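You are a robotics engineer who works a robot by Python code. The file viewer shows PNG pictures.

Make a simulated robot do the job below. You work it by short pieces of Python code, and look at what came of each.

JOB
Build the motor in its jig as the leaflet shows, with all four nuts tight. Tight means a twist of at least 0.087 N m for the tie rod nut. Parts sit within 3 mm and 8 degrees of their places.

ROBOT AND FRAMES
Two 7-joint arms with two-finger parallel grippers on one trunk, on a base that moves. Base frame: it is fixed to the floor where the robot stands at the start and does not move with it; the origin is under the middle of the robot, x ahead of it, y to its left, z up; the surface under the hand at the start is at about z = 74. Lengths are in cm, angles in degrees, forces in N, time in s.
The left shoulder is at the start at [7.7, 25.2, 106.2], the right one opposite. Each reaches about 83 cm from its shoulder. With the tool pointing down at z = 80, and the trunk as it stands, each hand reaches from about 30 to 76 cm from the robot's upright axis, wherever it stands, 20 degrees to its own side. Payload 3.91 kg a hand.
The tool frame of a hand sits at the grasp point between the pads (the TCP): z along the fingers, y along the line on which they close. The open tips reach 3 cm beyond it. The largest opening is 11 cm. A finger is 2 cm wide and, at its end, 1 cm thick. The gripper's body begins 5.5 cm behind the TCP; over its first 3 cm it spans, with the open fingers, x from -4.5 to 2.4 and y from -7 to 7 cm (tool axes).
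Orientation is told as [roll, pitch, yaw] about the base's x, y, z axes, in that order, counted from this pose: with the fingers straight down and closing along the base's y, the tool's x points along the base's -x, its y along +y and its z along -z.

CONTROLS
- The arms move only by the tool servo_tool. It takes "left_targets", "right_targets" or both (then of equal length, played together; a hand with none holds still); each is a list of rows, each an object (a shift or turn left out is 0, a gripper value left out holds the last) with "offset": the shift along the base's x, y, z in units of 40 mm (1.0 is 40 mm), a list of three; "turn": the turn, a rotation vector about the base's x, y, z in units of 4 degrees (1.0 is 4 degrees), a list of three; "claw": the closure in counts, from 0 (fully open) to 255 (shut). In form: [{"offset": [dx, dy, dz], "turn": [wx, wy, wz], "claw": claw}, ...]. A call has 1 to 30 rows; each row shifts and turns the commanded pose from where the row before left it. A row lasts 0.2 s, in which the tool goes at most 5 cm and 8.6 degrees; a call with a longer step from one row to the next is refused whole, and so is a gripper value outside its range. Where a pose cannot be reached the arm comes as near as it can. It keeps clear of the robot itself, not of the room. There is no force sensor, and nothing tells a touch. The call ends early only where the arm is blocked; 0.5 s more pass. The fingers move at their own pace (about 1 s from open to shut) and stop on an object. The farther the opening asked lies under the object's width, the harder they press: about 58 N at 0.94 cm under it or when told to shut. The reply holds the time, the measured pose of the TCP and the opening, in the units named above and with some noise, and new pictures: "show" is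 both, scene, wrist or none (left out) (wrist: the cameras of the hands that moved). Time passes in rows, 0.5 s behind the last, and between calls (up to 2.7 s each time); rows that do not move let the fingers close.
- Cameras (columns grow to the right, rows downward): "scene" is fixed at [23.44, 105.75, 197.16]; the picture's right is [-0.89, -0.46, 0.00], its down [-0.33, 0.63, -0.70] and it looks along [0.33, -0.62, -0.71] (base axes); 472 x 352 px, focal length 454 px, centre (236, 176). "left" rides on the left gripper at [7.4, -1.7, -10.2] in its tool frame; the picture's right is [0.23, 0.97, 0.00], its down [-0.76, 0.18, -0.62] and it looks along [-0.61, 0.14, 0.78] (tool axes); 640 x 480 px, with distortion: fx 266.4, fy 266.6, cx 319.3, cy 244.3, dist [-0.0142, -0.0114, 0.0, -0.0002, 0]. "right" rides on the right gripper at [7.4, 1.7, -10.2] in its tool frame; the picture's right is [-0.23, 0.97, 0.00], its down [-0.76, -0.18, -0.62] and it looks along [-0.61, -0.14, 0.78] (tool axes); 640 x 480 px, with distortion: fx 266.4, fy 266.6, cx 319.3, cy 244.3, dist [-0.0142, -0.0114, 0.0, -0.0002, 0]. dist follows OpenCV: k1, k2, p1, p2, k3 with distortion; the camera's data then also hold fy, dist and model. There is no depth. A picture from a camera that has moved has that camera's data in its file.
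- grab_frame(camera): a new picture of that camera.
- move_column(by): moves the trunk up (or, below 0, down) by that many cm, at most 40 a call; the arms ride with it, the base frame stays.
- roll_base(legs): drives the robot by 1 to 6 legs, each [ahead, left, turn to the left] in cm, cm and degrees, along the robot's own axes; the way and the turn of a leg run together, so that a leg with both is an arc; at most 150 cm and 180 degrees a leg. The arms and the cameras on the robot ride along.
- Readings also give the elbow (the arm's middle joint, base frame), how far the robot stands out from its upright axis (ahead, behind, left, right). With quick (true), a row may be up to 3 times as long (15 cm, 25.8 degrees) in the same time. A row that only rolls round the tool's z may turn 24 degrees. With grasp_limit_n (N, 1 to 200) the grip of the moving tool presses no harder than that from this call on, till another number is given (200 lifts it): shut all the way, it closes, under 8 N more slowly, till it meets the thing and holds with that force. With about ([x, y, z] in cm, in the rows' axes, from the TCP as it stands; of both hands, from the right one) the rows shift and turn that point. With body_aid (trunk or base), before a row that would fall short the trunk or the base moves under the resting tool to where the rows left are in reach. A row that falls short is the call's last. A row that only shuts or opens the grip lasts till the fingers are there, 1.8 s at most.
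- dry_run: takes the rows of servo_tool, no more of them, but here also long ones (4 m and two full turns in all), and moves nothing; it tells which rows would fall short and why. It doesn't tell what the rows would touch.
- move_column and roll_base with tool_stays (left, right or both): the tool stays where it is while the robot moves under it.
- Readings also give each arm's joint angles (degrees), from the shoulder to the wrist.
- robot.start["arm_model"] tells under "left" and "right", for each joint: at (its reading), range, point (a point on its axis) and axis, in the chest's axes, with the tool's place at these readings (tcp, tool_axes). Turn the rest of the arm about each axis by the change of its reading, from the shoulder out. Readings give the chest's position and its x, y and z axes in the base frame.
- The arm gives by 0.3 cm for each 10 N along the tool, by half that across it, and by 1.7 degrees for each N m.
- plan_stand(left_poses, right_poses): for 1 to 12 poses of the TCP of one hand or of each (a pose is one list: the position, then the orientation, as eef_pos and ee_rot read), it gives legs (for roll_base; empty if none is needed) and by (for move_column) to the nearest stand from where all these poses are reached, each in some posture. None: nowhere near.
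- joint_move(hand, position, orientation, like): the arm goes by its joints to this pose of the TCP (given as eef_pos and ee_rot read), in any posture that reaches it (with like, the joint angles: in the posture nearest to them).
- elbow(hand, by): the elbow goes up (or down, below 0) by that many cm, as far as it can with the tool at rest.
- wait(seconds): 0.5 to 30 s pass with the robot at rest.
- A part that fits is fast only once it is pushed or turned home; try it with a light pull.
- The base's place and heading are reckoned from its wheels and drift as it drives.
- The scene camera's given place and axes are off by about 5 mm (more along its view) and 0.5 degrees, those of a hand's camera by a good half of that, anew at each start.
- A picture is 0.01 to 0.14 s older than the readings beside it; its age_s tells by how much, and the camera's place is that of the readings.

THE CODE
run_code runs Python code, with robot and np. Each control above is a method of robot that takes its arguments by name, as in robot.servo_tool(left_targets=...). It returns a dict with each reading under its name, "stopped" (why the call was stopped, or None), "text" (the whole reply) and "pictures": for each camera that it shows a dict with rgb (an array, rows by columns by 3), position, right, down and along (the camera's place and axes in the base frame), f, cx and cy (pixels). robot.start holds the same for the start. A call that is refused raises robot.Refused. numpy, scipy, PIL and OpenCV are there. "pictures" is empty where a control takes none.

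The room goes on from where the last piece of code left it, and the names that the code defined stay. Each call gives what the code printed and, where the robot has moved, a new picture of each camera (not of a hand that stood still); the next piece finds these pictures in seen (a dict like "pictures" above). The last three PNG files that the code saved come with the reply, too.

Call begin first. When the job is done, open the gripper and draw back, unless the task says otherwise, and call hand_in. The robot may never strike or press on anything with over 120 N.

Request:
begin()

```text
The code runs in /workdir/runs/start0.
t: 0.0
left_eef_pos: [41.99, 19.83, 102.15]
left_ee_rot: [0.0, 0.0, 0.1]
left_finger_gap: 11.01
left_joint angles: [121.7, 43.3, -60.9, 118.7, -75.6, 115.2, -101.5]
left_elbow: [33.83, 46.22, 107.4]
right_eef_pos: [34.94, -10.81, 111.01]
right_ee_rot: [0.0, -0.1, 0.0]
right_finger_gap: 11.0
right_joint angles: [137.3, 27.1, -59.8, 116.3, -59.0, 115.2, -80.0]
right_elbow: [37.01, -38.02, 115.76]
trunk travel left (down, up): [-32.5, 18.9]
robot x, y, heading: [0.34, 0.06, -0.4]
stands out: [46.5, 31.1, 53.7, 45.3]
chest position: [6.01, 0.03, 107.35]
chest axes: [[0.8457, 0.0, -0.5337], [0.0, 1.0, 0.0], [0.5337, 0.0, 0.8457]]
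at 0 s; pictures: scene, right, left
```

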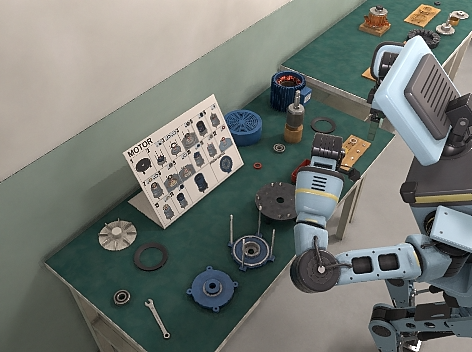

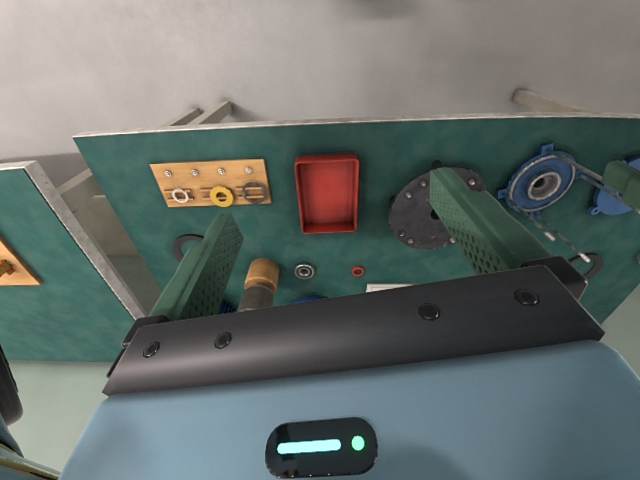

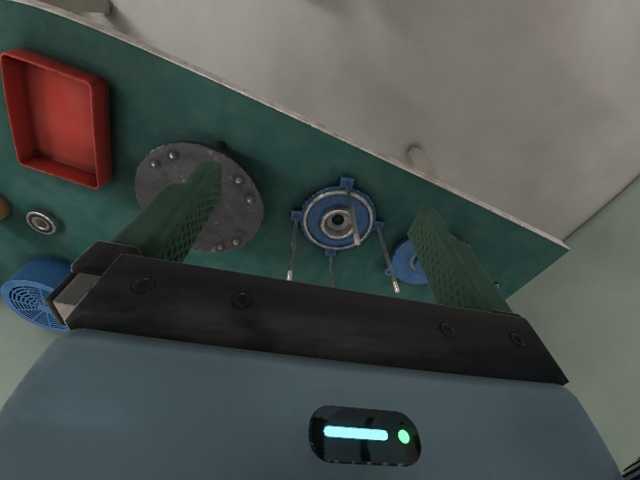

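```python
import cv2, os, json
from PIL import Image
print(os.getcwd(), os.listdir('.'))
s=robot.start
print(s.keys())
for k,v in s['pictures'].items():
    print(k,{a:b for a,b in v.items() if a!='rgb'})
print(s['arm_model'])
im=s['pictures']['scene']['rgb']
Image.fromarray(im).resize((472*3,352*3),Image.LANCZOS).save('a.png')
```

```text
/workdir/runs/start0 ['now.json', '.link', '.new', '.mark', '.shown', 'printed.txt', 'pics']
dict_keys(['stopped', 'text', 't', 'left_eef_pos', 'left_ee_rot', 'left_finger_gap', 'left_joint angles', 'left_elbow', 'right_eef_pos', 'right_ee_rot', 'right_finger_gap', 'right_joint angles', 'right_elbow', 'trunk travel left (down, up)', 'robot x, y, heading', 'stands out', 'chest position', 'chest axes', 'pictures', 'arm_model'])
scene {'position': array([ 23.44, 105.75, 197.16]), 'right': array([-0.8865, -0.4627,  0.    ]), 'down': array([-0.3284,  0.6292, -0.7044]), 'along': array([ 0.326 , -0.6245, -0.7098]), 'f': 454.2, 'cx': 236.0, 'cy': 176.0, 'age_s': 0.031}
right {'position': array([ 27.63,  -8.99, 121.28]), 'right': array([ 2.287e-01,  9.735e-01, -2.000e-04]), 'down': array([ 0.7615, -0.1788,  0.6231]), 'along': array([ 0.6066, -0.1427, -0.7821]), 'f': 266.4, 'cx': 319.3, 'cy': 244.3, 'fy': 266.6, 'dist': array([-0.0142, -0.0114,  0.    , -0.0002,  0.    ]), 'model': 'radial', 'age_s': 0.027}
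left {'position': array([ 34.73,  17.99, 112.45]), 'right': array([-2.280e-01,  9.737e-01,  2.000e-04]), 'down': array([0.7621, 0.1784, 0.6224]), 'along': array([ 0.6059,  0.1421, -0.7827]), 'f': 266.4, 'cx': 319.3, 'cy': 244.3, 'fy': 266.6, 'dist': array([-0.0142, -0.0114,  0.    , -0.0002,  0.    ]), 'model': 'radial', 'age_s': 0.053}
{'left': {'at': [121.73, 43.35, -60.87, 118.69, -75.59, 115.16, -101.51], 'range': [[-66.0, 170.0], [-23.0, 147.0], [-147.0, 147.0], [2.0, 144.0], [-164.0, 164.0], [-115.0, 115.0], [-172.0, 172.0]], 'point': [[2.0, 18.2, 0.0], [2.0, 25.2, 0.0], [8.18, 32.05, 3.82], [23.35, 46.14, 14.92], [24.61, 38.31, 21.46], [23.06, 19.79, 30.99], [26.0, 19.79, 26.34]], 'axis': [[0.0, -1.0, 0.0], [-0.526, 0.0, 0.8505], [-0.6185, -0.6864, -0.3825], [0.7436, -0.354, -0.5672], [0.0742, 0.8868, -0.4563], [0.8286, 0.1998, 0.523], [-0.5338, 0.0003, 0.8456]], 'slides': [False, False, False, False, False, False, False], 'tcp': [33.2, 19.78, 14.92], 'tool_axes': [[-0.8456, -0.0003, -0.5338], [-0.0001, 1.0, -0.0004], [0.5338, -0.0003, -0.8456]]}, 'right': {'at': [137.3, 27.07, -59.83, 116.26, -58.95, 115.16, -80.02], 'range': [[-66.0, 170.0], [-23.0, 147.0], [-147.0, 147.0], [2.0, 144.0], [-164.0, 164.0], [-115.0, 115.0], [-172.0, 172.0]], 'point': [[2.0, -18.2, 0.0], [2.0, -25.2, 0.0], [8.03, -29.74, 6.53], [21.79, -38.04, 23.67], [19.75, -29.47, 28.97], [12.24, -10.84, 34.73], [15.18, -10.85, 30.08]], 'axis': [[0.0, -1.0, 0.0], [0.7349, 0.0, -0.6782], [0.6039, -0.4551, 0.6544], [-0.7905, -0.4475, 0.4182], [-0.3591, 0.8917, 0.2755], [-0.8328, -0.1729, -0.5259], [0.534, -0.0005, -0.8455]], 'slides': [False, False, False, False, False, False, False], 'tcp': [22.39, -10.86, 18.66], 'tool_axes': [[-0.8455, 0.0004, -0.534], [0.0007, 1.0, -0.0002], [0.534, -0.0005, -0.8455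]]}}
at 0 s; pictures: a.png
```

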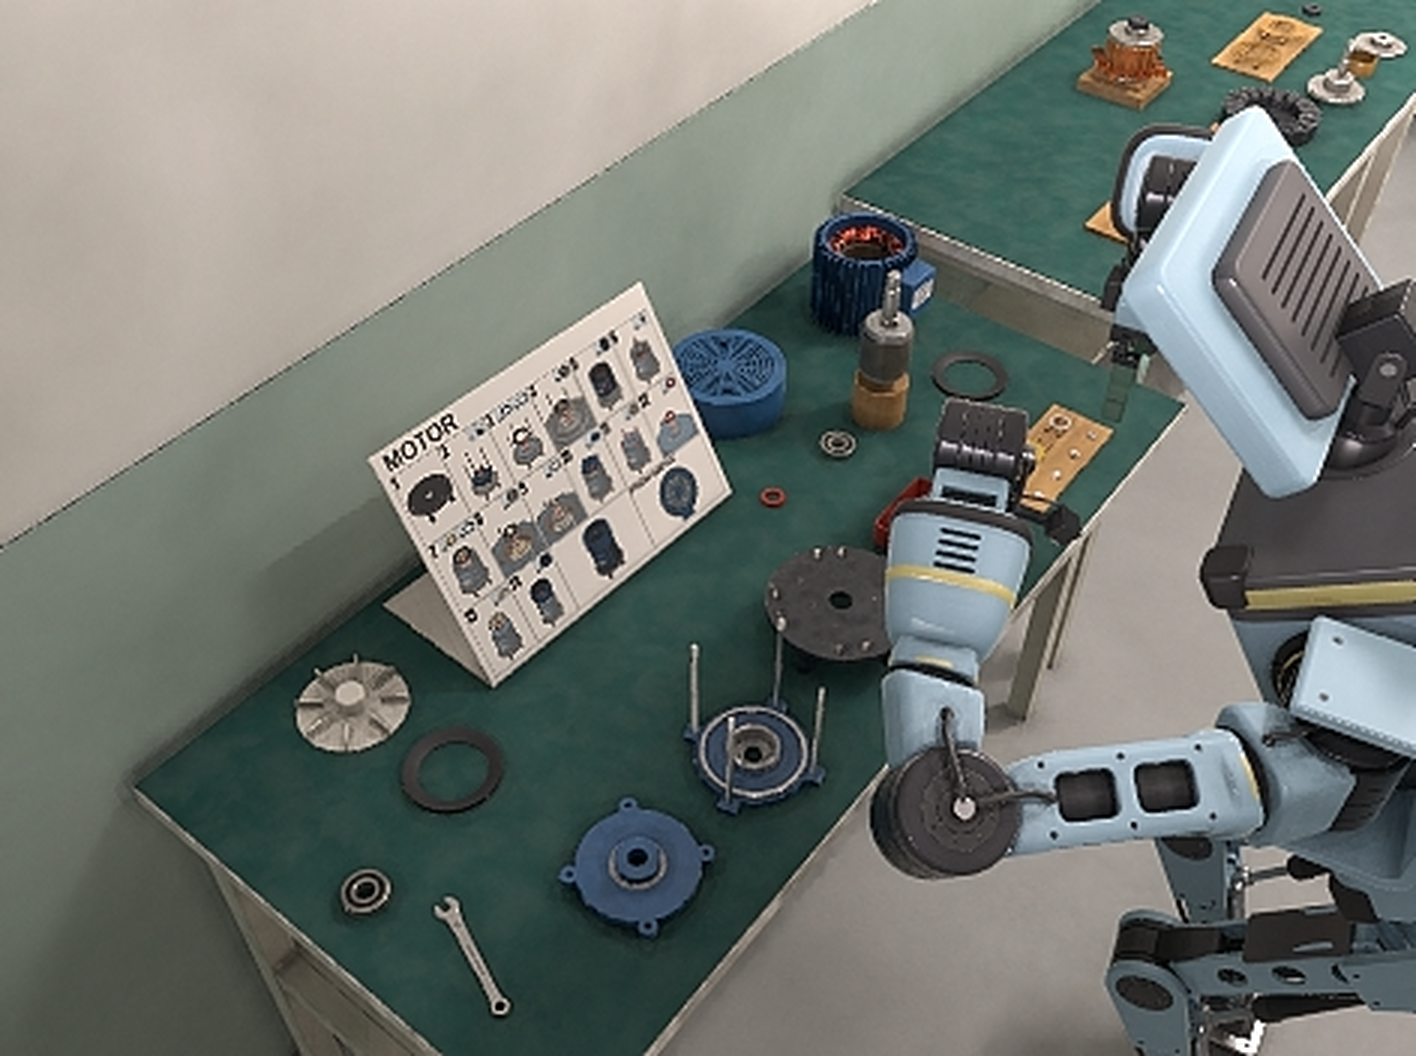

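```python
lib = r'''
import numpy as np, cv2, time
from PIL import Image
from scipy.spatial.transform import Rotation as Rot
R0=np.array([[-1,0,0],[0,1,0],[0,0,-1.]])
def rpy2R(r): return Rot.from_euler('xyz',r,degrees=True).as_matrix()@R0
def R2rpy(R): return Rot.from_matrix(R@R0.T).as_euler('xyz',degrees=True)
def Kof(p): return np.array([[p['f'],0,p['cx']],[0,p.get('fy',p['f']),p['cy']],[0,0,1.]])
def Rc(p): return np.array([p['right'],p['down'],p['along']],float).T
def ray(p,uv):
    uv=np.array(uv,float).reshape(-1,1,2)
    d=np.array(p.get('dist',np.zeros(5)),float)
    n=cv2.undistortPoints(uv,Kof(p),d).reshape(-1,2)
    v=np.c_[n,np.ones(len(n))]@Rc(p).T
    return v/np.linalg.norm(v,axis=1,keepdims=True)
def onz(p,uv,z):
    v=ray(p,uv); o=np.array(p['position'],float)
    r=o+v*((z-o[2])/v[:,2])[:,None]
    return r[0] if np.ndim(uv)==1 else r
def proj(p,X):
    X1=np.array(X,float).reshape(-1,3)
    c=(X1-np.array(p['position']))@Rc(p)
    d=np.array(p.get('dist',np.zeros(5)),float)
    uv,_=cv2.projectPoints(c.reshape(-1,1,3),np.zeros(3),np.zeros(3),Kof(p),d)
    uv=uv.reshape(-1,2)
    return uv[0] if np.ndim(X)==1 else uv
def tri(obs):
    A=np.zeros((3,3));b=np.zeros(3)
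    for p,uv in obs:
        v=ray(p,uv)[0];M=np.eye(3)-np.outer(v,v);A+=M;b+=M@np.array(p['position'])
    X=np.linalg.solve(A,b)
    return X,[np.round(proj(p,X)-np.array(uv),1) for p,uv in obs]
def crop(p,box,s,name,grid=0):
    im=p['rgb'] if isinstance(p,dict) else p
    x0,y0,x1,y1=[int(v) for v in box]
    c=Image.fromarray(im).crop((x0,y0,x1,y1)).resize((int((x1-x0)*s),int((y1-y0)*s)),Image.BICUBIC)
    c=np.array(c)
    if grid:
        for x in range((x0//grid+1)*grid,x1,grid):
            X=int((x-x0+.5)*s); cv2.line(c,(X,0),(X,8),(255,255,0),1); cv2.putText(c,str(x),(X-10,20),0,.4,(255,255,0),1)
        for y in range((y0//grid+1)*grid,y1,grid):
            Y=int((y-y0+.5)*s); cv2.line(c,(0,Y),(8,Y),(255,255,0),1); cv2.putText(c,str(y),(10,Y+4),0,.4,(255,255,0),1)
    if name: Image.fromarray(c).save(name)
    return c
def ortho(p,z,xr,yr,ppc,name=None,grid=1,gain=1.):
    # top view: up=+x, left=+y
    xs=xr[1]-(np.arange(int((xr[1]-xr[0])*ppc))+.5)/ppc
    ys=yr[1]-(np.arange(int((yr[1]-yr[0])*ppc))+.5)/ppc
    XX,YY=np.meshgrid(xs,ys,indexing='ij')
    P=np.stack([XX,YY,np.full_like(XX,z)],-1).reshape(-1,3)
    c=(P-np.array(p['position']))@Rc(p)
    n=c[:,:2]/c[:,2:]; r2=(n**2).sum(1); d=np.array(p.get('dist',np.zeros(5)),float)
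    k=1+d[0]*r2+d[1]*r2**2
    u=n[:,0]*k+2*d[2]*n[:,0]*n[:,1]+d[3]*(r2+2*n[:,0]**2); v=n[:,1]*k+d[2]*(r2+2*n[:,1]**2)+2*d[3]*n[:,0]*n[:,1]
    u=u*p['f']+p['cx']; v=v*p.get('fy',p['f'])+p['cy']
    bad=(c[:,2]<=0)|(r2>3); u[bad]=-9; 
    o=cv2.remap(p['rgb'],u.reshape(XX.shape).astype('f4'),v.reshape(XX.shape).astype('f4'),cv2.INTER_CUBIC)
    if gain!=1: o=np.clip(o*float(gain),0,255).astype('u1')
    if grid:
        o=o.copy()
        for x in np.arange(np.ceil(xr[0]/grid)*grid,xr[1],grid):
            Y=int((xr[1]-x)*ppc); cv2.line(o,(0,Y),(8,Y),(255,255,0),1); cv2.putText(o,'%g'%x,(10,Y+4),0,.4,(255,255,0),1)
            for y in np.arange(np.ceil(yr[0]/grid)*grid,yr[1],grid):
                X=int((yr[1]-y)*ppc); cv2.circle(o,(X,Y),1,(255,255,0),-1)
        for y in np.arange(np.ceil(yr[0]/grid)*grid,yr[1],grid):
            X=int((yr[1]-y)*ppc); cv2.line(o,(X,0),(X,8),(255,255,0),1); cv2.putText(o,'%g'%y,(X-10,20),0,.4,(255,255,0),1)
    if name: Image.fromarray(o).save(name)
    return o
'''
open('lib.py','w').write(lib); exec(lib)
np.set_printoptions(precision=2,suppress=True,linewidth=160)
sc=s['pictures']['scene']
for n,uv in dict(lf1=(495,685),lf2=(733,492),lfback=(385,607),jig=(840,620),shieldA=(752,760),shieldB=(637,875),fan=(352,710),gask1=(452,770),bear1=(365,892),wr1=(446,908),wr2=(500,1007),cowl=(730,405),stator=(865,310),rotor=(880,412),gask2=(969,375),bear2=(836,445),red=(773,497),board=(1065,450),c1=(131,785),c2=(1185,403)).items():
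    print(n,onz(sc,np.array(uv)/3,74))
ortho(sc,74,(25,100),(-65,80),8,'a.png',grid=5)
```

```text
lf1 [89.89 31.06 74.  ]
lf2 [ 80.18 -10.    74.  ]
lfback [108.28  27.27  74.  ]
jig [58.88  3.81 74.  ]
shieldA [59.28 26.74 74.  ]
shieldB [63.41 44.78 74.  ]
fan [102.15  41.47  74.  ]
gask1 [87.49 42.94 74.  ]
bear1 [86.73 59.13 74.  ]
wr1 [78.46 56.82 74.  ]
wr2 [67.93 62.95 74.  ]
cowl [ 88.49 -25.52  74.  ]
stator [ 80.45 -54.82  74.  ]
rotor [ 69.32 -33.83  74.  ]
gask2 [ 61.14 -47.3   74.  ]
bear2 [ 71.96 -24.69  74.  ]
red [ 75.13 -11.57  74.  ]
board [ 44.14 -38.06  74.  ]
c1 [116.9   60.46  74.  ]
c2 [ 32.18 -55.4   74.  ]
at 0 s; pictures: a.png
```

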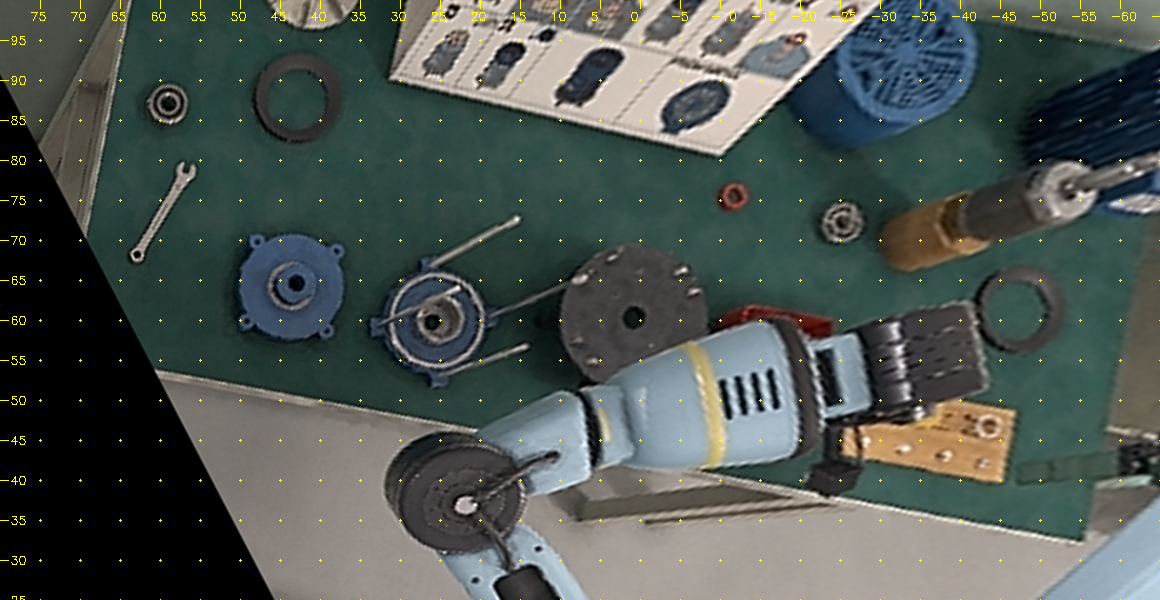

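```python
lib2 = r'''
ST={}
def upd(r):
    for k,v in r.items():
        if k not in('pictures','text'): ST[k]=v
    if r.get('stopped'): print('STOPPED:',r['stopped'])
    return r
def pos(h): return np.array(ST[h+'_eef_pos'],float)
def ori(h): return rpy2R(ST[h+'_ee_rot'])
def gap(h): return ST[h+'_finger_gap']
def stat(h): print(h,'pos',pos(h),'rot',np.array(ST[h+'_ee_rot']),'gap',gap(h),'j',np.array(ST[h+'_joint angles']).round(0),'elb',np.array(ST[h+'_elbow']).round(0),'t',ST['t'])
def mkrows(dp,dw,v=3.,w=7.,nmin=1):
    dp=np.array(dp,float);dw=np.array(dw,float)
    n=int(max(nmin,np.ceil(np.linalg.norm(dp)/v-1e-9),np.ceil(np.linalg.norm(dw)/w-1e-9)))
    return [dict(offset=list(map(float,dp/n/4)),turn=list(map(float,dw/n/4))) for i in range(n)]
def send(h,rows,**kw):
    r=None
    for i in range(0,len(rows),30):
        k=dict(kw)
        if i+30<len(rows): k.pop('show',None)
        r=upd(robot.servo_tool(**{h+'_targets':rows[i:i+30]},**k))
        if r.get('stopped'): break
    return r
def delta(h,p=None,R=None):
    dp=np.zeros(3) if p is None else np.array(p,float)-pos(h)
    if R is None: dw=np.zeros(3)
    else:
        R=np.array(R,float)
        if R.shape==(3,): R=rpy2R(R)
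        dw=Rot.from_matrix(R@ori(h).T).as_rotvec(degrees=True)
    return dp,dw
def go(h,p=None,R=None,v=3.,w=7.,**kw):
    dp,dw=delta(h,p,R)
    return send(h,mkrows(dp,dw,v,w),**kw)
def mv(h,dp=(0,0,0),dw=(0,0,0),v=3.,w=7.,**kw):
    return send(h,mkrows(dp,dw,v,w),**kw)
def dry(h,wps):
    rows=[];p=pos(h);R=ori(h)
    for P,Q in wps:
        P=p if P is None else np.array(P,float)
        Q=R if Q is None else np.array(Q,float)
        if Q.shape==(3,): Q=rpy2R(Q)
        dw=Rot.from_matrix(Q@R.T).as_rotvec(degrees=True)
        rows.append(dict(offset=list(map(float,(P-p)/4)),turn=list(map(float,dw/4))));p=P;R=Q
    r=robot.dry_run(**{h+'_targets':rows}); print(r['text']); return r
def claw(h,c,**kw): return send(h,[dict(claw=int(round(c)))],**kw)
def g2c(g): return 255*(1-g/11.)
def snap(c):
    r=upd(robot.grab_frame(camera=c)); return r['pictures'][c]
def save(p,name,rot=False,s=1):
    im=p['rgb'] if isinstance(p,dict) else p
    if rot: im=im[::-1,::-1]
    im=Image.fromarray(np.ascontiguousarray(im))
    if s!=1: im=im.resize((int(im.width*s),int(im.height*s)),Image.BICUBIC)
    im.save(name)
'''
open('lib2.py','w').write(lib2); exec(lib2)
upd(s)
dry('left',[((68,16,104),(0,-40,-10))])
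r=go('left',(68,16,104),(0,-40,-10)); print(r['text'])
```

```text
every row is in reach
t: 2.3
left_eef_pos: [68.11, 15.76, 104.03]
left_ee_rot: [0.1, -39.7, -10.0]
left_finger_gap: 11.01
left_joint angles: [129.8, 32.8, -79.7, 87.2, -112.5, 76.4, -134.4]
left_elbow: [37.01, 40.82, 110.78]
right_eef_pos: [34.95, -10.82, 111.01]
right_ee_rot: [0.0, -0.1, 0.0]
right_finger_gap: 11.0
right_joint angles: [137.1, 27.0, -59.8, 116.3, -59.1, 115.2, -80.0]
right_elbow: [37.01, -38.02, 115.76]
left joints allow a turn about the tool's z of: [40.0, -340.0]
trunk travel left (down, up): [-32.5, 18.9]
robot x, y, heading: [0.34, 0.06, -0.4]
stands out: [71.8, 31.1, 48.0, 45.3]
chest position: [6.02, 0.12, 107.45]
chest axes: [[0.846, 0.0001, -0.5331], [0.0, 1.0, 0.0001], [0.5331, -0.0001, 0.846]]
at 2 s; pictures: scene, left
```

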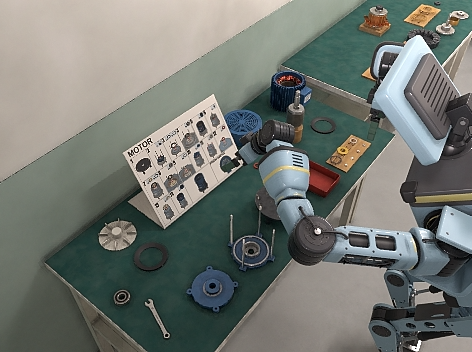

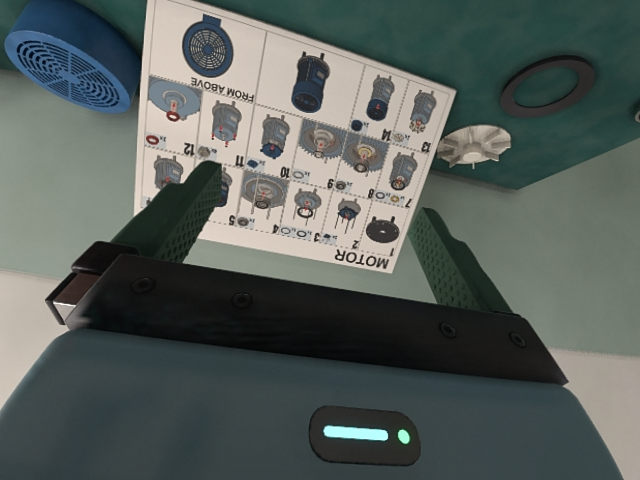

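```python
L=seen['left']; sc=seen['scene']
TL,e=tri([(L,(394,273)),(sc,(368/3-.3,458/3-.3))]);print(TL,e)
BL,e=tri([(L,(457,90)),(sc,(495/3-.3,685/3-.3))]);print(BL,e)
print(onz(L,(457,90),74))
save(L['rgb'][0:290,120:480],'a.png',rot=True,s=3.5)
```

```text
[103.87  28.86 100.72] [array([-2.3,  2.1]), array([-0.1,  1.8])]
[88.89 31.98 74.92] [array([-2.9,  4.3]), array([0.9, 1.6])]
[88.96 32.43 74.  ]
at 2 s; pictures: a.png
```

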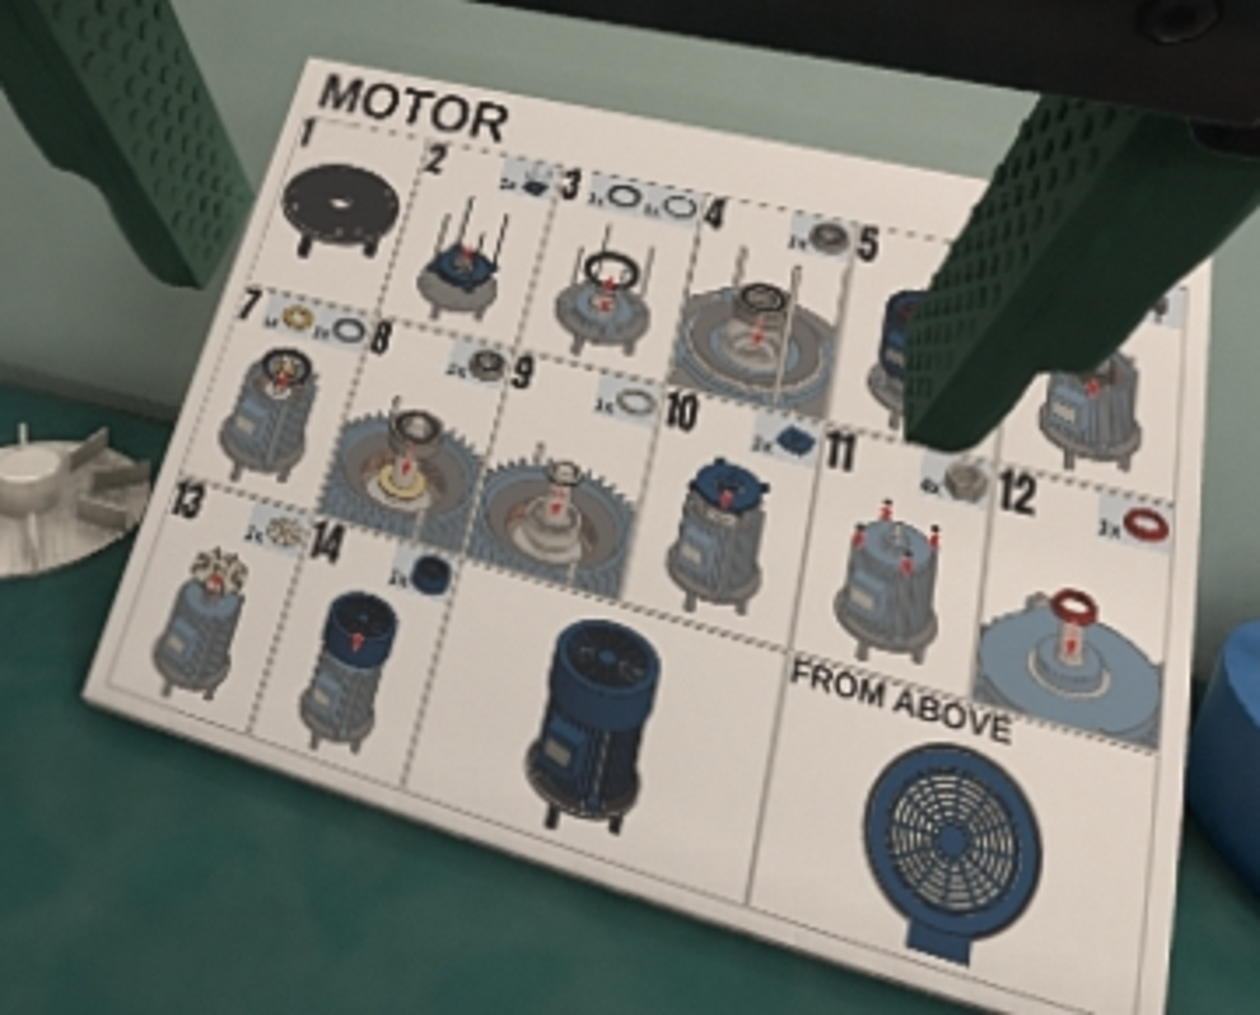

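```python
r=upd(robot.roll_base(legs=[[0,0,-10.1],[7,12,0]])); print(r['text'])
```

```text
t: 4.8
left_eef_pos: [78.68, 14.0, 104.06]
left_ee_rot: [0.2, -39.9, -20.0]
left_finger_gap: 11.01
left_joint angles: [129.7, 32.9, -79.7, 87.5, -112.6, 76.2, -134.3]
left_elbow: [52.57, 43.79, 110.7]
right_eef_pos: [41.43, -6.5, 111.13]
right_ee_rot: [0.0, 0.0, -10.1]
right_finger_gap: 11.0
right_joint angles: [137.1, 27.1, -59.8, 116.3, -59.0, 115.2, -80.0]
right_elbow: [38.82, -33.65, 115.74]
trunk travel left (down, up): [-32.6, 18.9]
robot x, y, heading: [8.92, 10.66, -10.2]
stands out: [71.7, 31.2, 48.0, 45.4]
chest position: [14.81, 9.2, 107.47]
chest axes: [[0.8334, -0.147, -0.5327], [0.1741, 0.9847, 0.0006], [0.5245, -0.0933, 0.8463]]
at 5 s; pictures: scene, right, left
```

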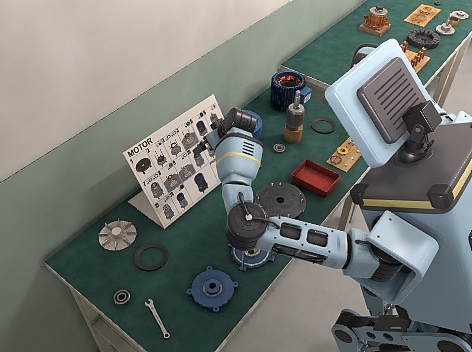

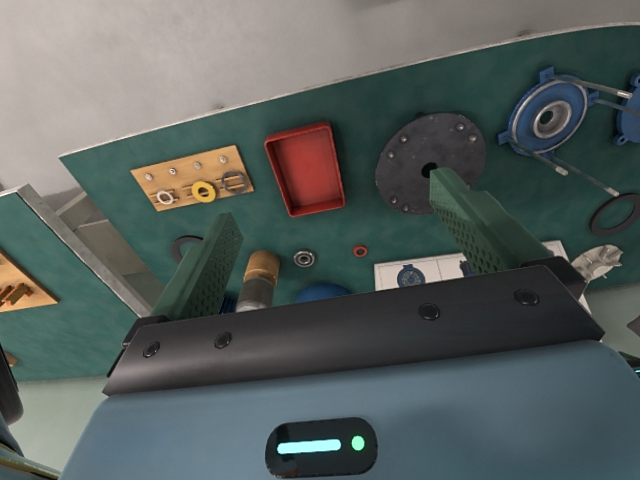

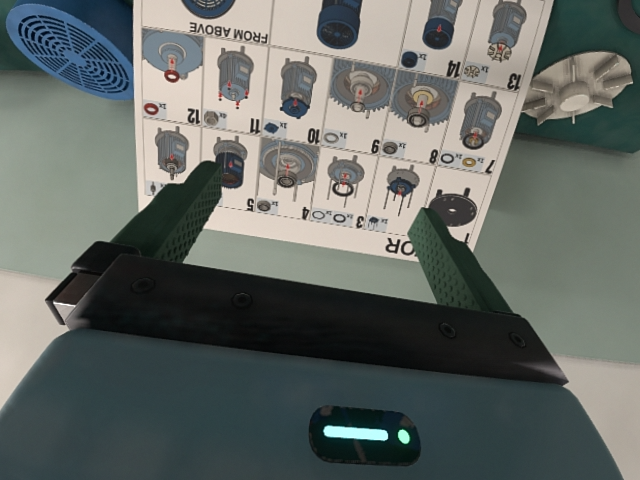

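```python
L2=seen['left']
# feature matches between the two hand views to find the leaflet's plane
sift=cv2.SIFT_create()
def match(a,b,ma=None,mb=None,up=2):
    ga=cv2.resize(cv2.cvtColor(a['rgb'],cv2.COLOR_RGB2GRAY),None,fx=up,fy=up,interpolation=cv2.INTER_CUBIC)
    gb=cv2.resize(cv2.cvtColor(b['rgb'],cv2.COLOR_RGB2GRAY),None,fx=up,fy=up,interpolation=cv2.INTER_CUBIC)
    ka,da=sift.detectAndCompute(ga,None);kb,db=sift.detectAndCompute(gb,None)
    m=cv2.BFMatcher().knnMatch(da,db,k=2)
    g=[x for x,y in m if x.distance<.7*y.distance]
    A=(np.array([ka[x.queryIdx].pt for x in g])+.5)/up-.5;B=(np.array([kb[x.trainIdx].pt for x in g])+.5)/up-.5
    k=(np.linalg.norm(A-B,axis=1)>3)
    return A[k],B[k]
A,B=match(L,L2)
P=[]
for a,b in zip(A,B):
    X,e=tri([(L,a),(L2,b)])
    if np.abs(e).max()<2 and 150<a[0]<440 and X[2]>76: P.append(X)
P=np.array(P);c=P.mean(0);U,S,V=np.linalg.svd(P-c);n=V[2]*np.sign(V[2][2]);print(len(P),c,n,S/np.sqrt(len(P)))
ln=n;lu=np.cross([0,0,1],ln);lu/=np.linalg.norm(lu);lv=np.cross(ln,lu);print(lu,lv)
def onplane(p,uv,c,n):
    v=ray(p,uv)[0];o=np.array(p['position']);return o+v*((c-o)@n/(v@n))
BL=onplane(L,(457,90),c,n);print(BL,onplane(L,(394,273),c,n))
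```

```text
356 [91.57  9.07 88.28] [-0.98  0.2   0.03] [10.72  6.04  5.27]
[-0.2  -0.98  0.  ] [ 0.03 -0.01  1.  ]
[96.45 36.06 66.47] [ 95.63  27.04 101.51]
at 5 s; pictures: none, as the robot has not moved
```

```python
a=np.radians(-13.3); lf=np.array([np.cos(a),np.sin(a),0]); lu=np.array([np.sin(a),-np.cos(a),0])
lv=.5*lf+np.array([0,0,.866]); ln=np.cross(lu,lv); BL=np.array([89,32,74.3]); print(ln)
def leafimg(p,ur,vr,ppc):
    us=ur[0]+(np.arange(int((ur[1]-ur[0])*ppc))+.5)/ppc; vs=vr[1]-(np.arange(int((vr[1]-vr[0])*ppc))+.5)/ppc
    V,U=np.meshgrid(vs,us,indexing='ij')
    P=BL+U[...,None]*lu+V[...,None]*lv
    uv=proj(p,P.reshape(-1,3)).reshape(U.shape+(2,)).astype('f4')
    return cv2.remap(p['rgb'],uv[...,0],uv[...,1],cv2.INTER_CUBIC)
CAM={'left':np.array([7.4,-1.7,-10.2]),'right':np.array([7.4,1.7,-10.2])}
Rl=rpy2R((0,-38,-18))
def leafpose(u,v,d):
    cam=BL+u*lu+v*lv+d*ln
    p=cam-Rl@CAM['left']
    tips=[p+Rl@np.array([x,y,3]) for x in(-1,1) for y in(-7,7)]+[p+Rl@np.array([x,y,-5.5]) for x in(-4.5,2.4) for y in(-7,7)]
    print('pose',p,'clear',min((t-BL)@ln for t in tips))
    return p
p1=leafpose(11,19,21)
dry('left',[(p1,Rl)])
save(leafimg(L2,(-2,44),(-2,32),25),'a.png')
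```

```text
[-0.84  0.2   0.5 ]
pose [90.06 21.17 97.77] clear 5.039527982946776
every row is in reach
at 5 s; pictures: scene, a.png
```

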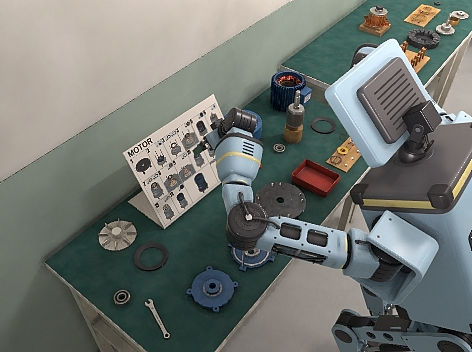

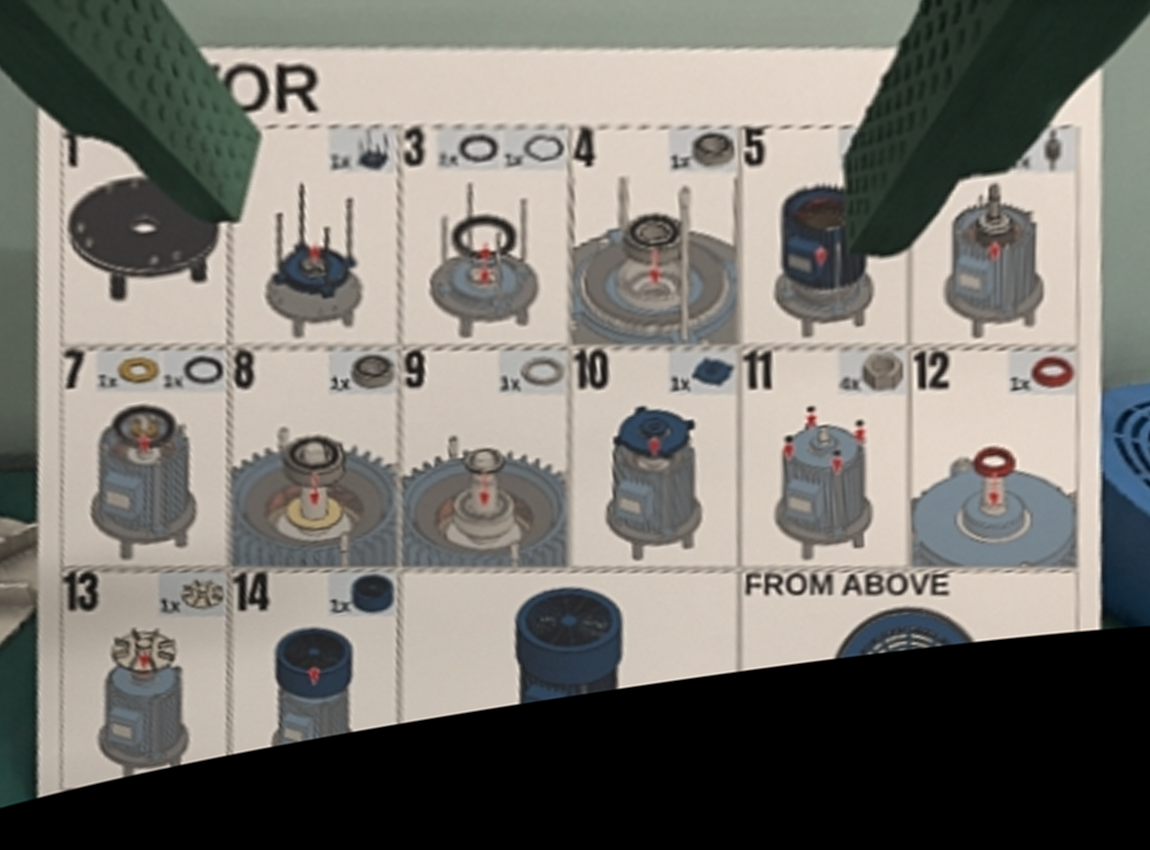

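```python
def avg(c,n=4):
    ps=[snap(c) for i in range(n)]
    p=dict(ps[-1]); p['rgb']=np.mean([q['rgb'] for q in ps],0).round().astype('u1')
    for k in('position','right','down','along'): p[k]=np.mean([q[k] for q in ps],0)
    return p
LV=[]
for i,(u,v) in enumerate([(9,18.5),(21,18.5),(33,18.5)]):
    go('left',leafpose(u,v,20),Rl); stat('left')
    p=avg('left'); LV.append(p)
    save(leafimg(p,(u-9.5,u+9.5),(8,28),55),'l%d.png'%i)
```

```text
pose [91.12 22.97 96.84] clear 4.039571982946768
left pos [91.16 23.17 96.65] rot [ -0.2 -38.1 -18.2] gap 11.01 j [ 123.   29.  -79.   55. -108.   63. -161.] elb [ 53.  42. 107.] t 6.4
pose [88.36 11.29 96.84] clear 4.039571982946784
left pos [88.47 11.3  97.09] rot [  0.5 -37.8 -18.1] gap 11.01 j [ 124.   17.  -82.   54. -113.   65. -148.] elb [ 54.  35. 108.] t 7.8
pose [85.6  -0.38 96.84] clear 4.039571982946776
left pos [85.46 -0.52 96.89] rot [ -0.2 -38.2 -17.6] gap 11.01 j [ 125.    0.  -84.   43. -115.   65. -142.] elb [ 53.  25. 109.] t 9.2
at 9 s; pictures: scene, left, l0.png, l1.png, l2.png
```

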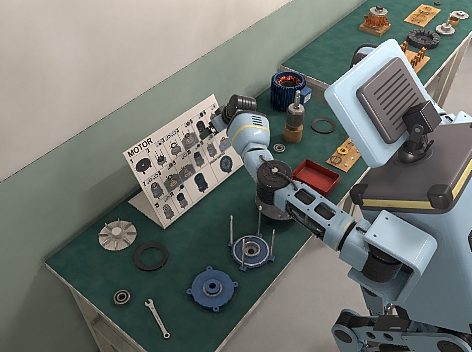

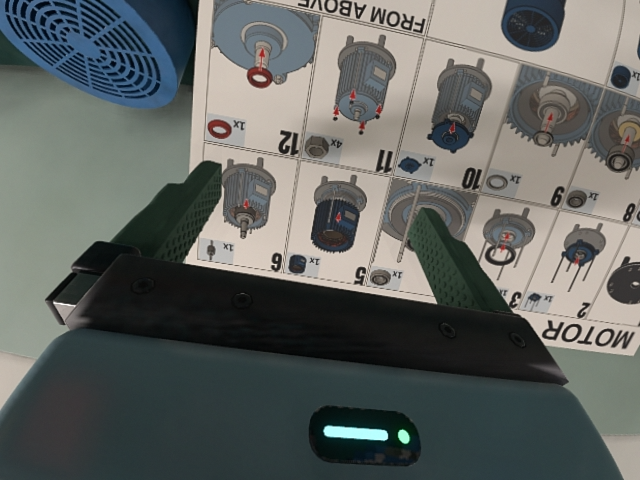

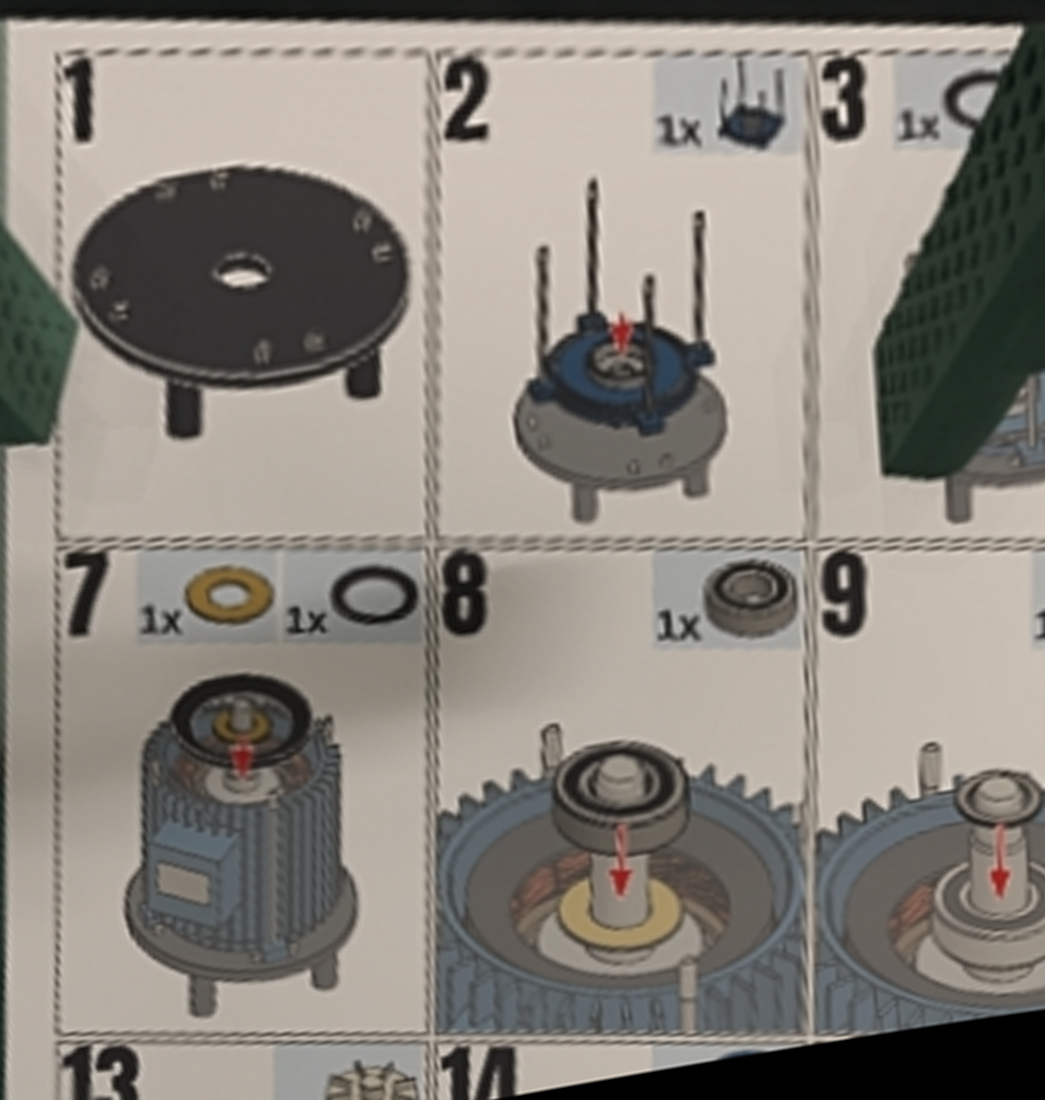

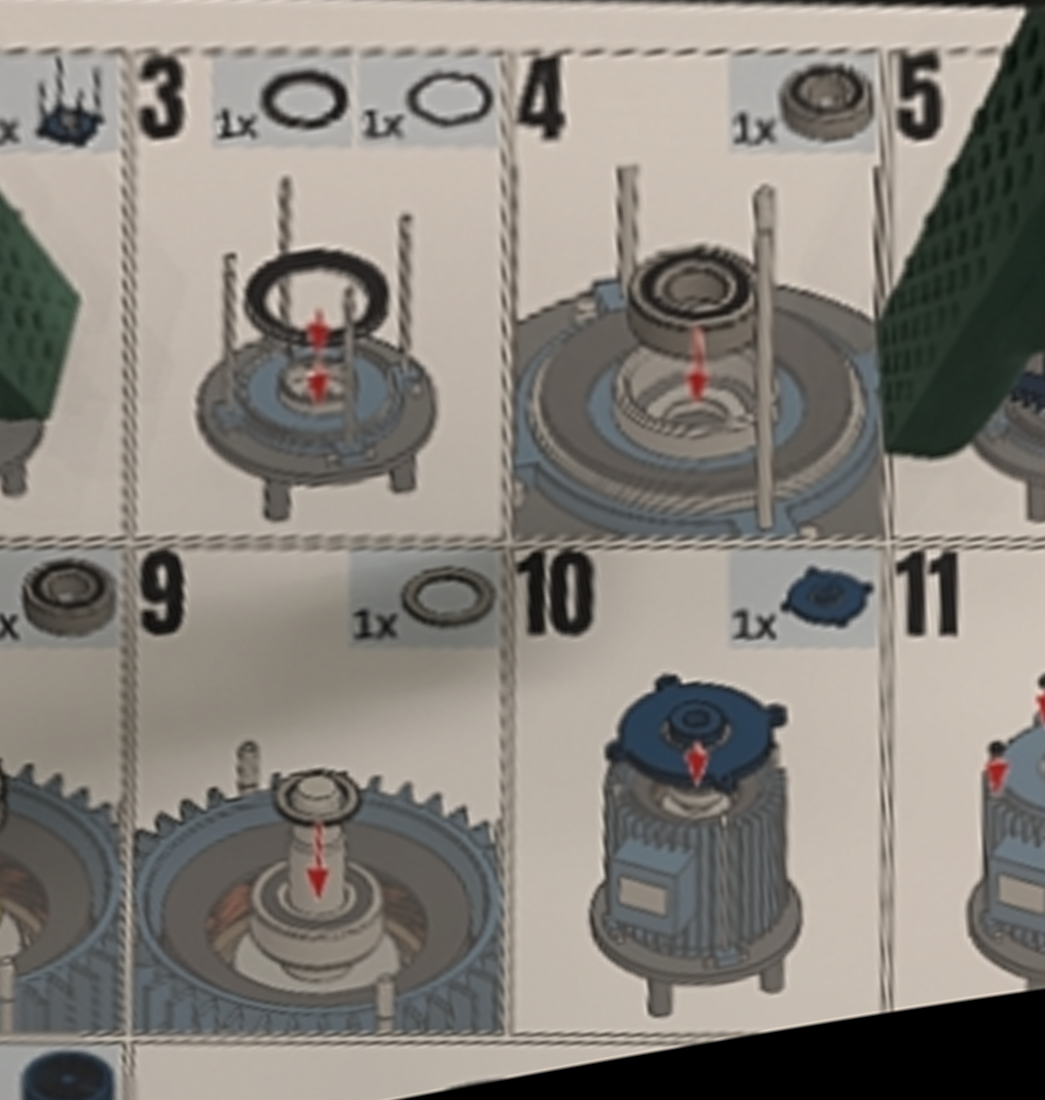

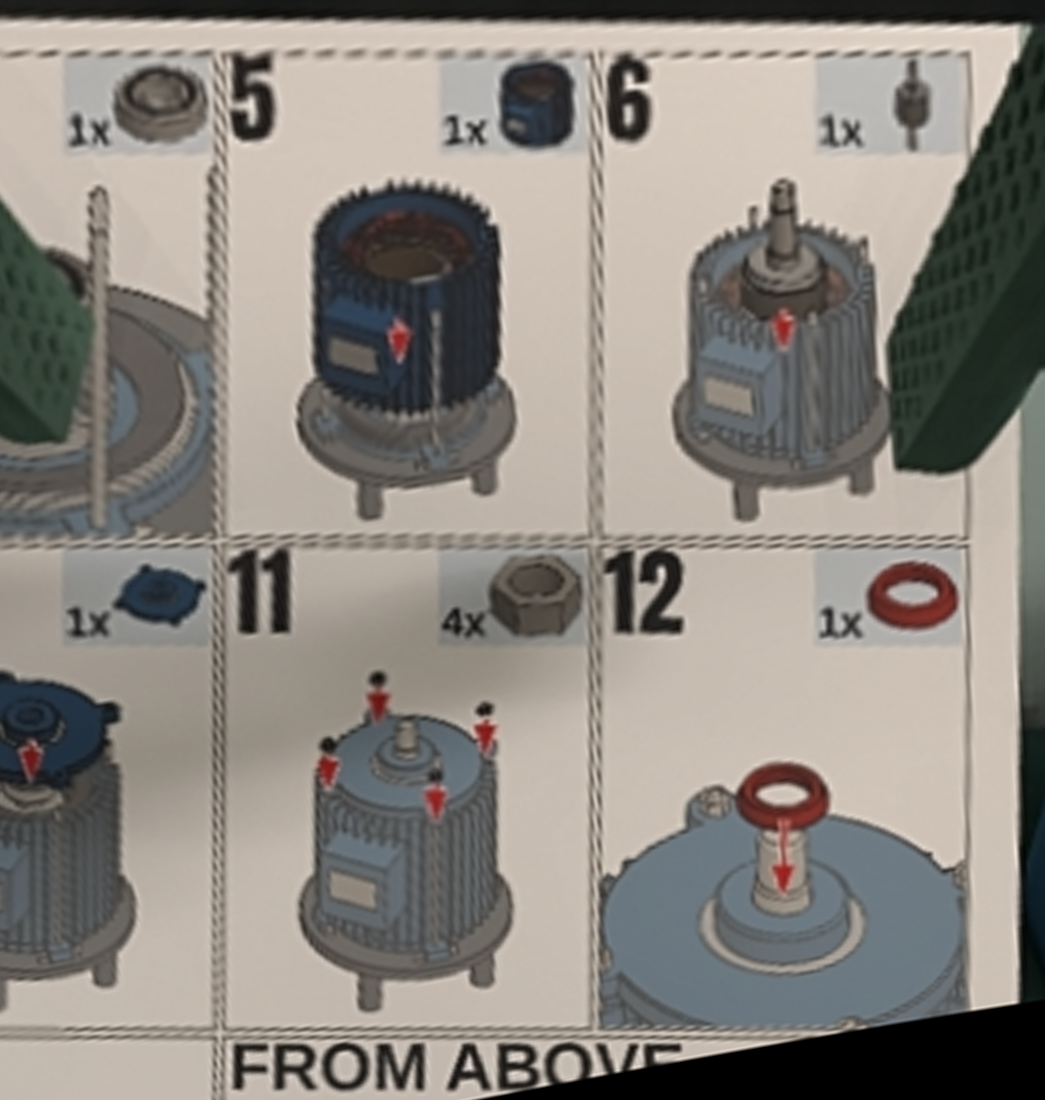

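```python
Rl=rpy2R((0,-22,-18))
for i,(u,v) in enumerate([(31,12),(11,12)]):
    p=leafpose(u,v,23)
    go('left',p,Rl); stat('left')
    p=avg('left'); LV.append(p)
    save(leafimg(p,(u-12,u+12),(-1,13),55),'l%d.png'%i)
```

```text
pose [79.01  3.35 89.51] clear 6.845751248139974
left pos [79.    3.39 89.34] rot [  0. -22. -18.] gap 11.01 j [ 120.   10.  -85.   59. -109.   77. -137.] elb [ 54.  30. 105.] t 10.4
pose [83.61 22.81 89.51] clear 6.845751248139976
left pos [83.69 22.89 89.51] rot [  0.  -22.  -18.1] gap 11.01 j [ 119.   33.  -82.   67. -104.   75. -154.] elb [ 53.  44. 105.] t 12.3
at 12 s; pictures: scene, left, l0.png, l1.png
```

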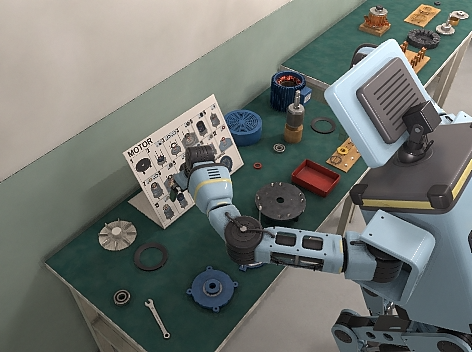

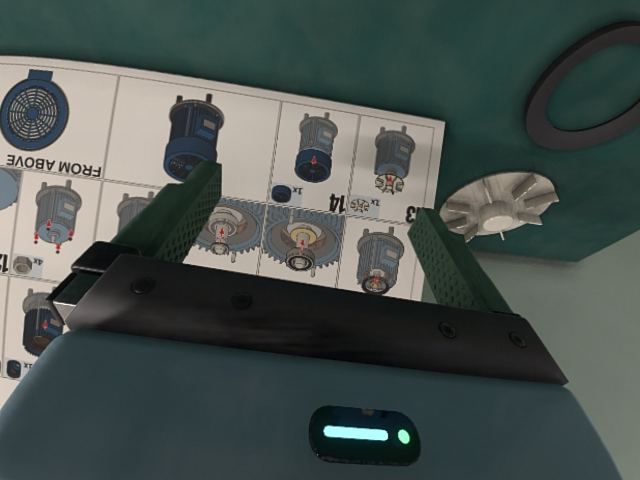

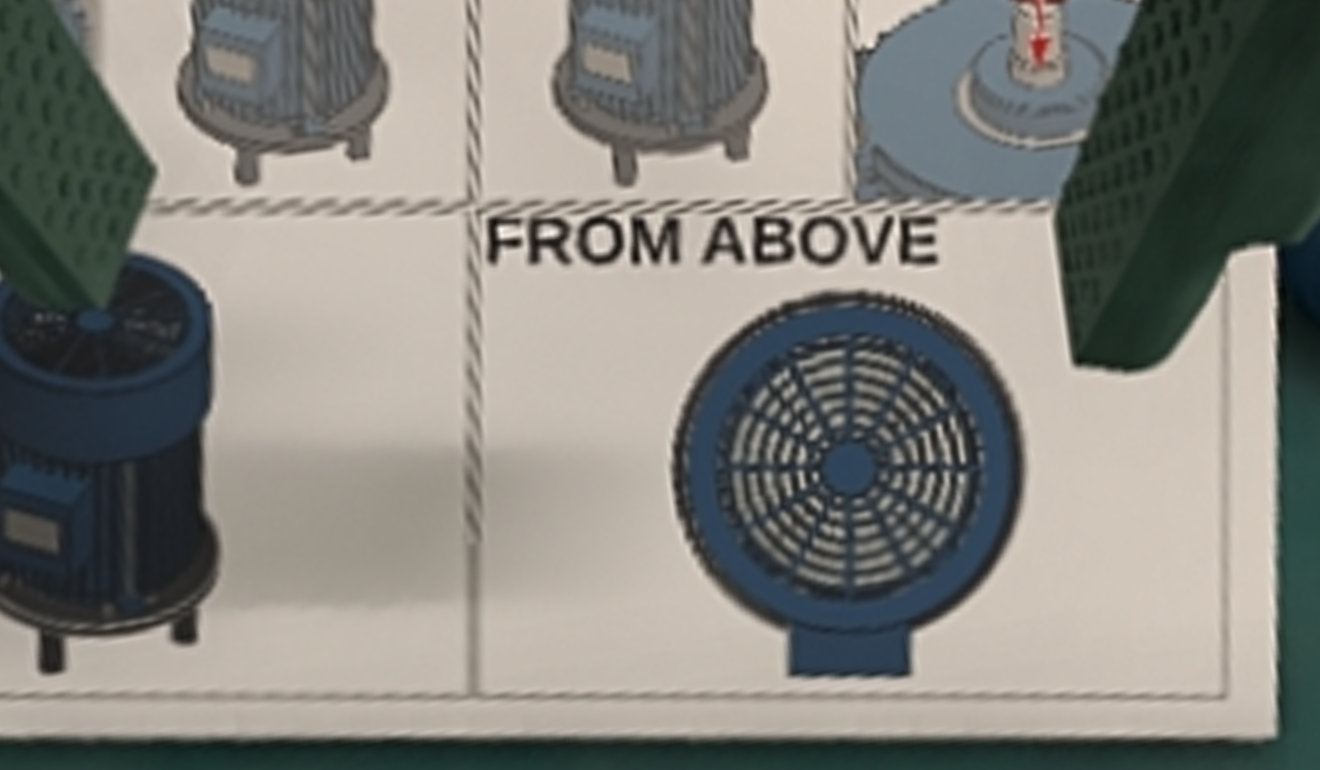

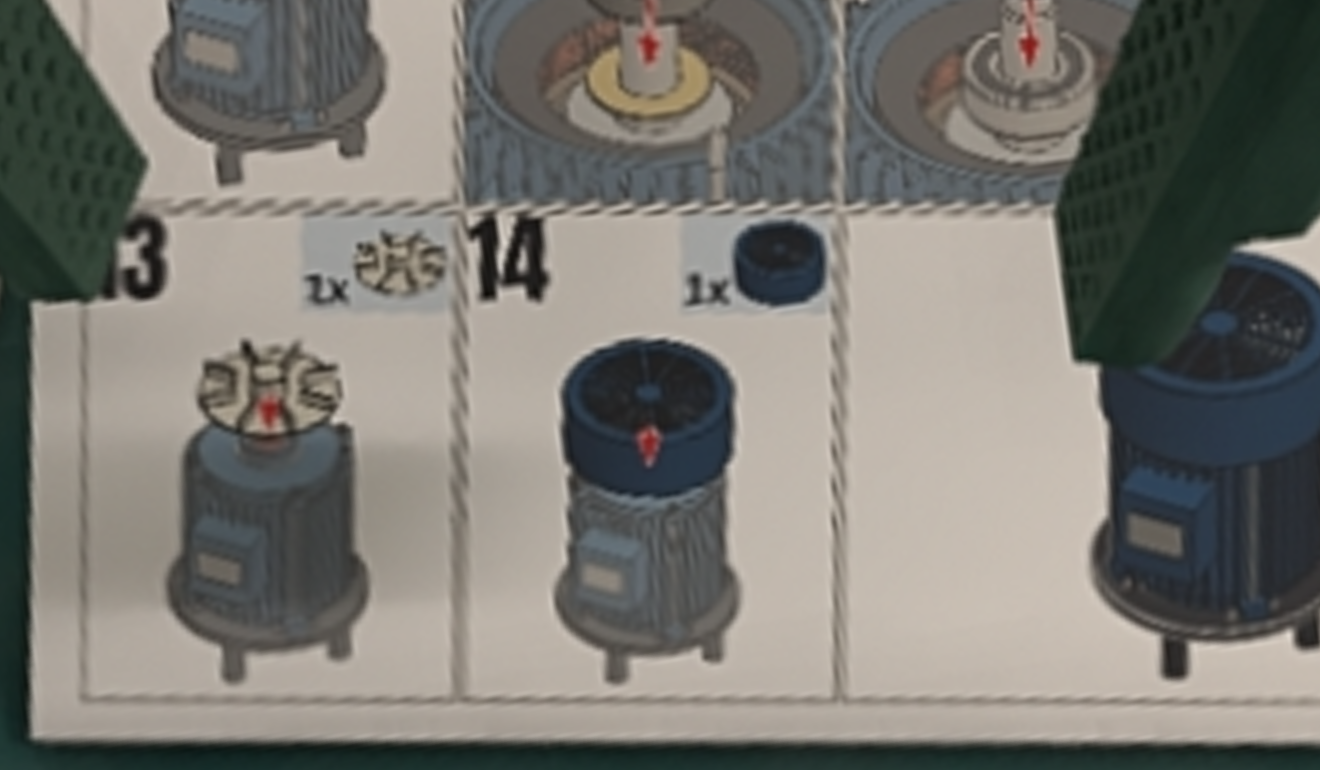

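```python
DB={}
def shot(h,name,n=2):
    p=avg(h,n); p['tcp']=pos(h); p['R']=ori(h); p['hand']=h; DB[name]=p; return p
mv('left',(-4,0,14))
go('left',(62,30,104),(0,0,-10)); stat('left')
robot.wait(seconds=.5)
p=shot('left','L1')
save(p['rgb'][:300],'a.png',rot=True,s=2)
go('left',(58,8,98),(0,0,-10)); stat('left')
robot.wait(seconds=.5)
p=shot('left','L2')
save(p['rgb'][:300],'b.png',rot=True,s=2)
```

```text
left pos [ 62.25  30.   103.82] rot [  0.   -0.1 -10.4] gap 11.01 j [ 140.   53.  -84.  103.  -75.  107. -128.] elb [ 46.  55. 113.] t 15.5
left pos [57.94  8.06 97.94] rot [ 0.2  0.1 -9.9] gap 11.01 j [ 134.   23.  -87.   98.  -78.   96. -103.] elb [ 54.  38. 113.] t 18.2
at 19 s; pictures: scene, left, a.png, b.png
```

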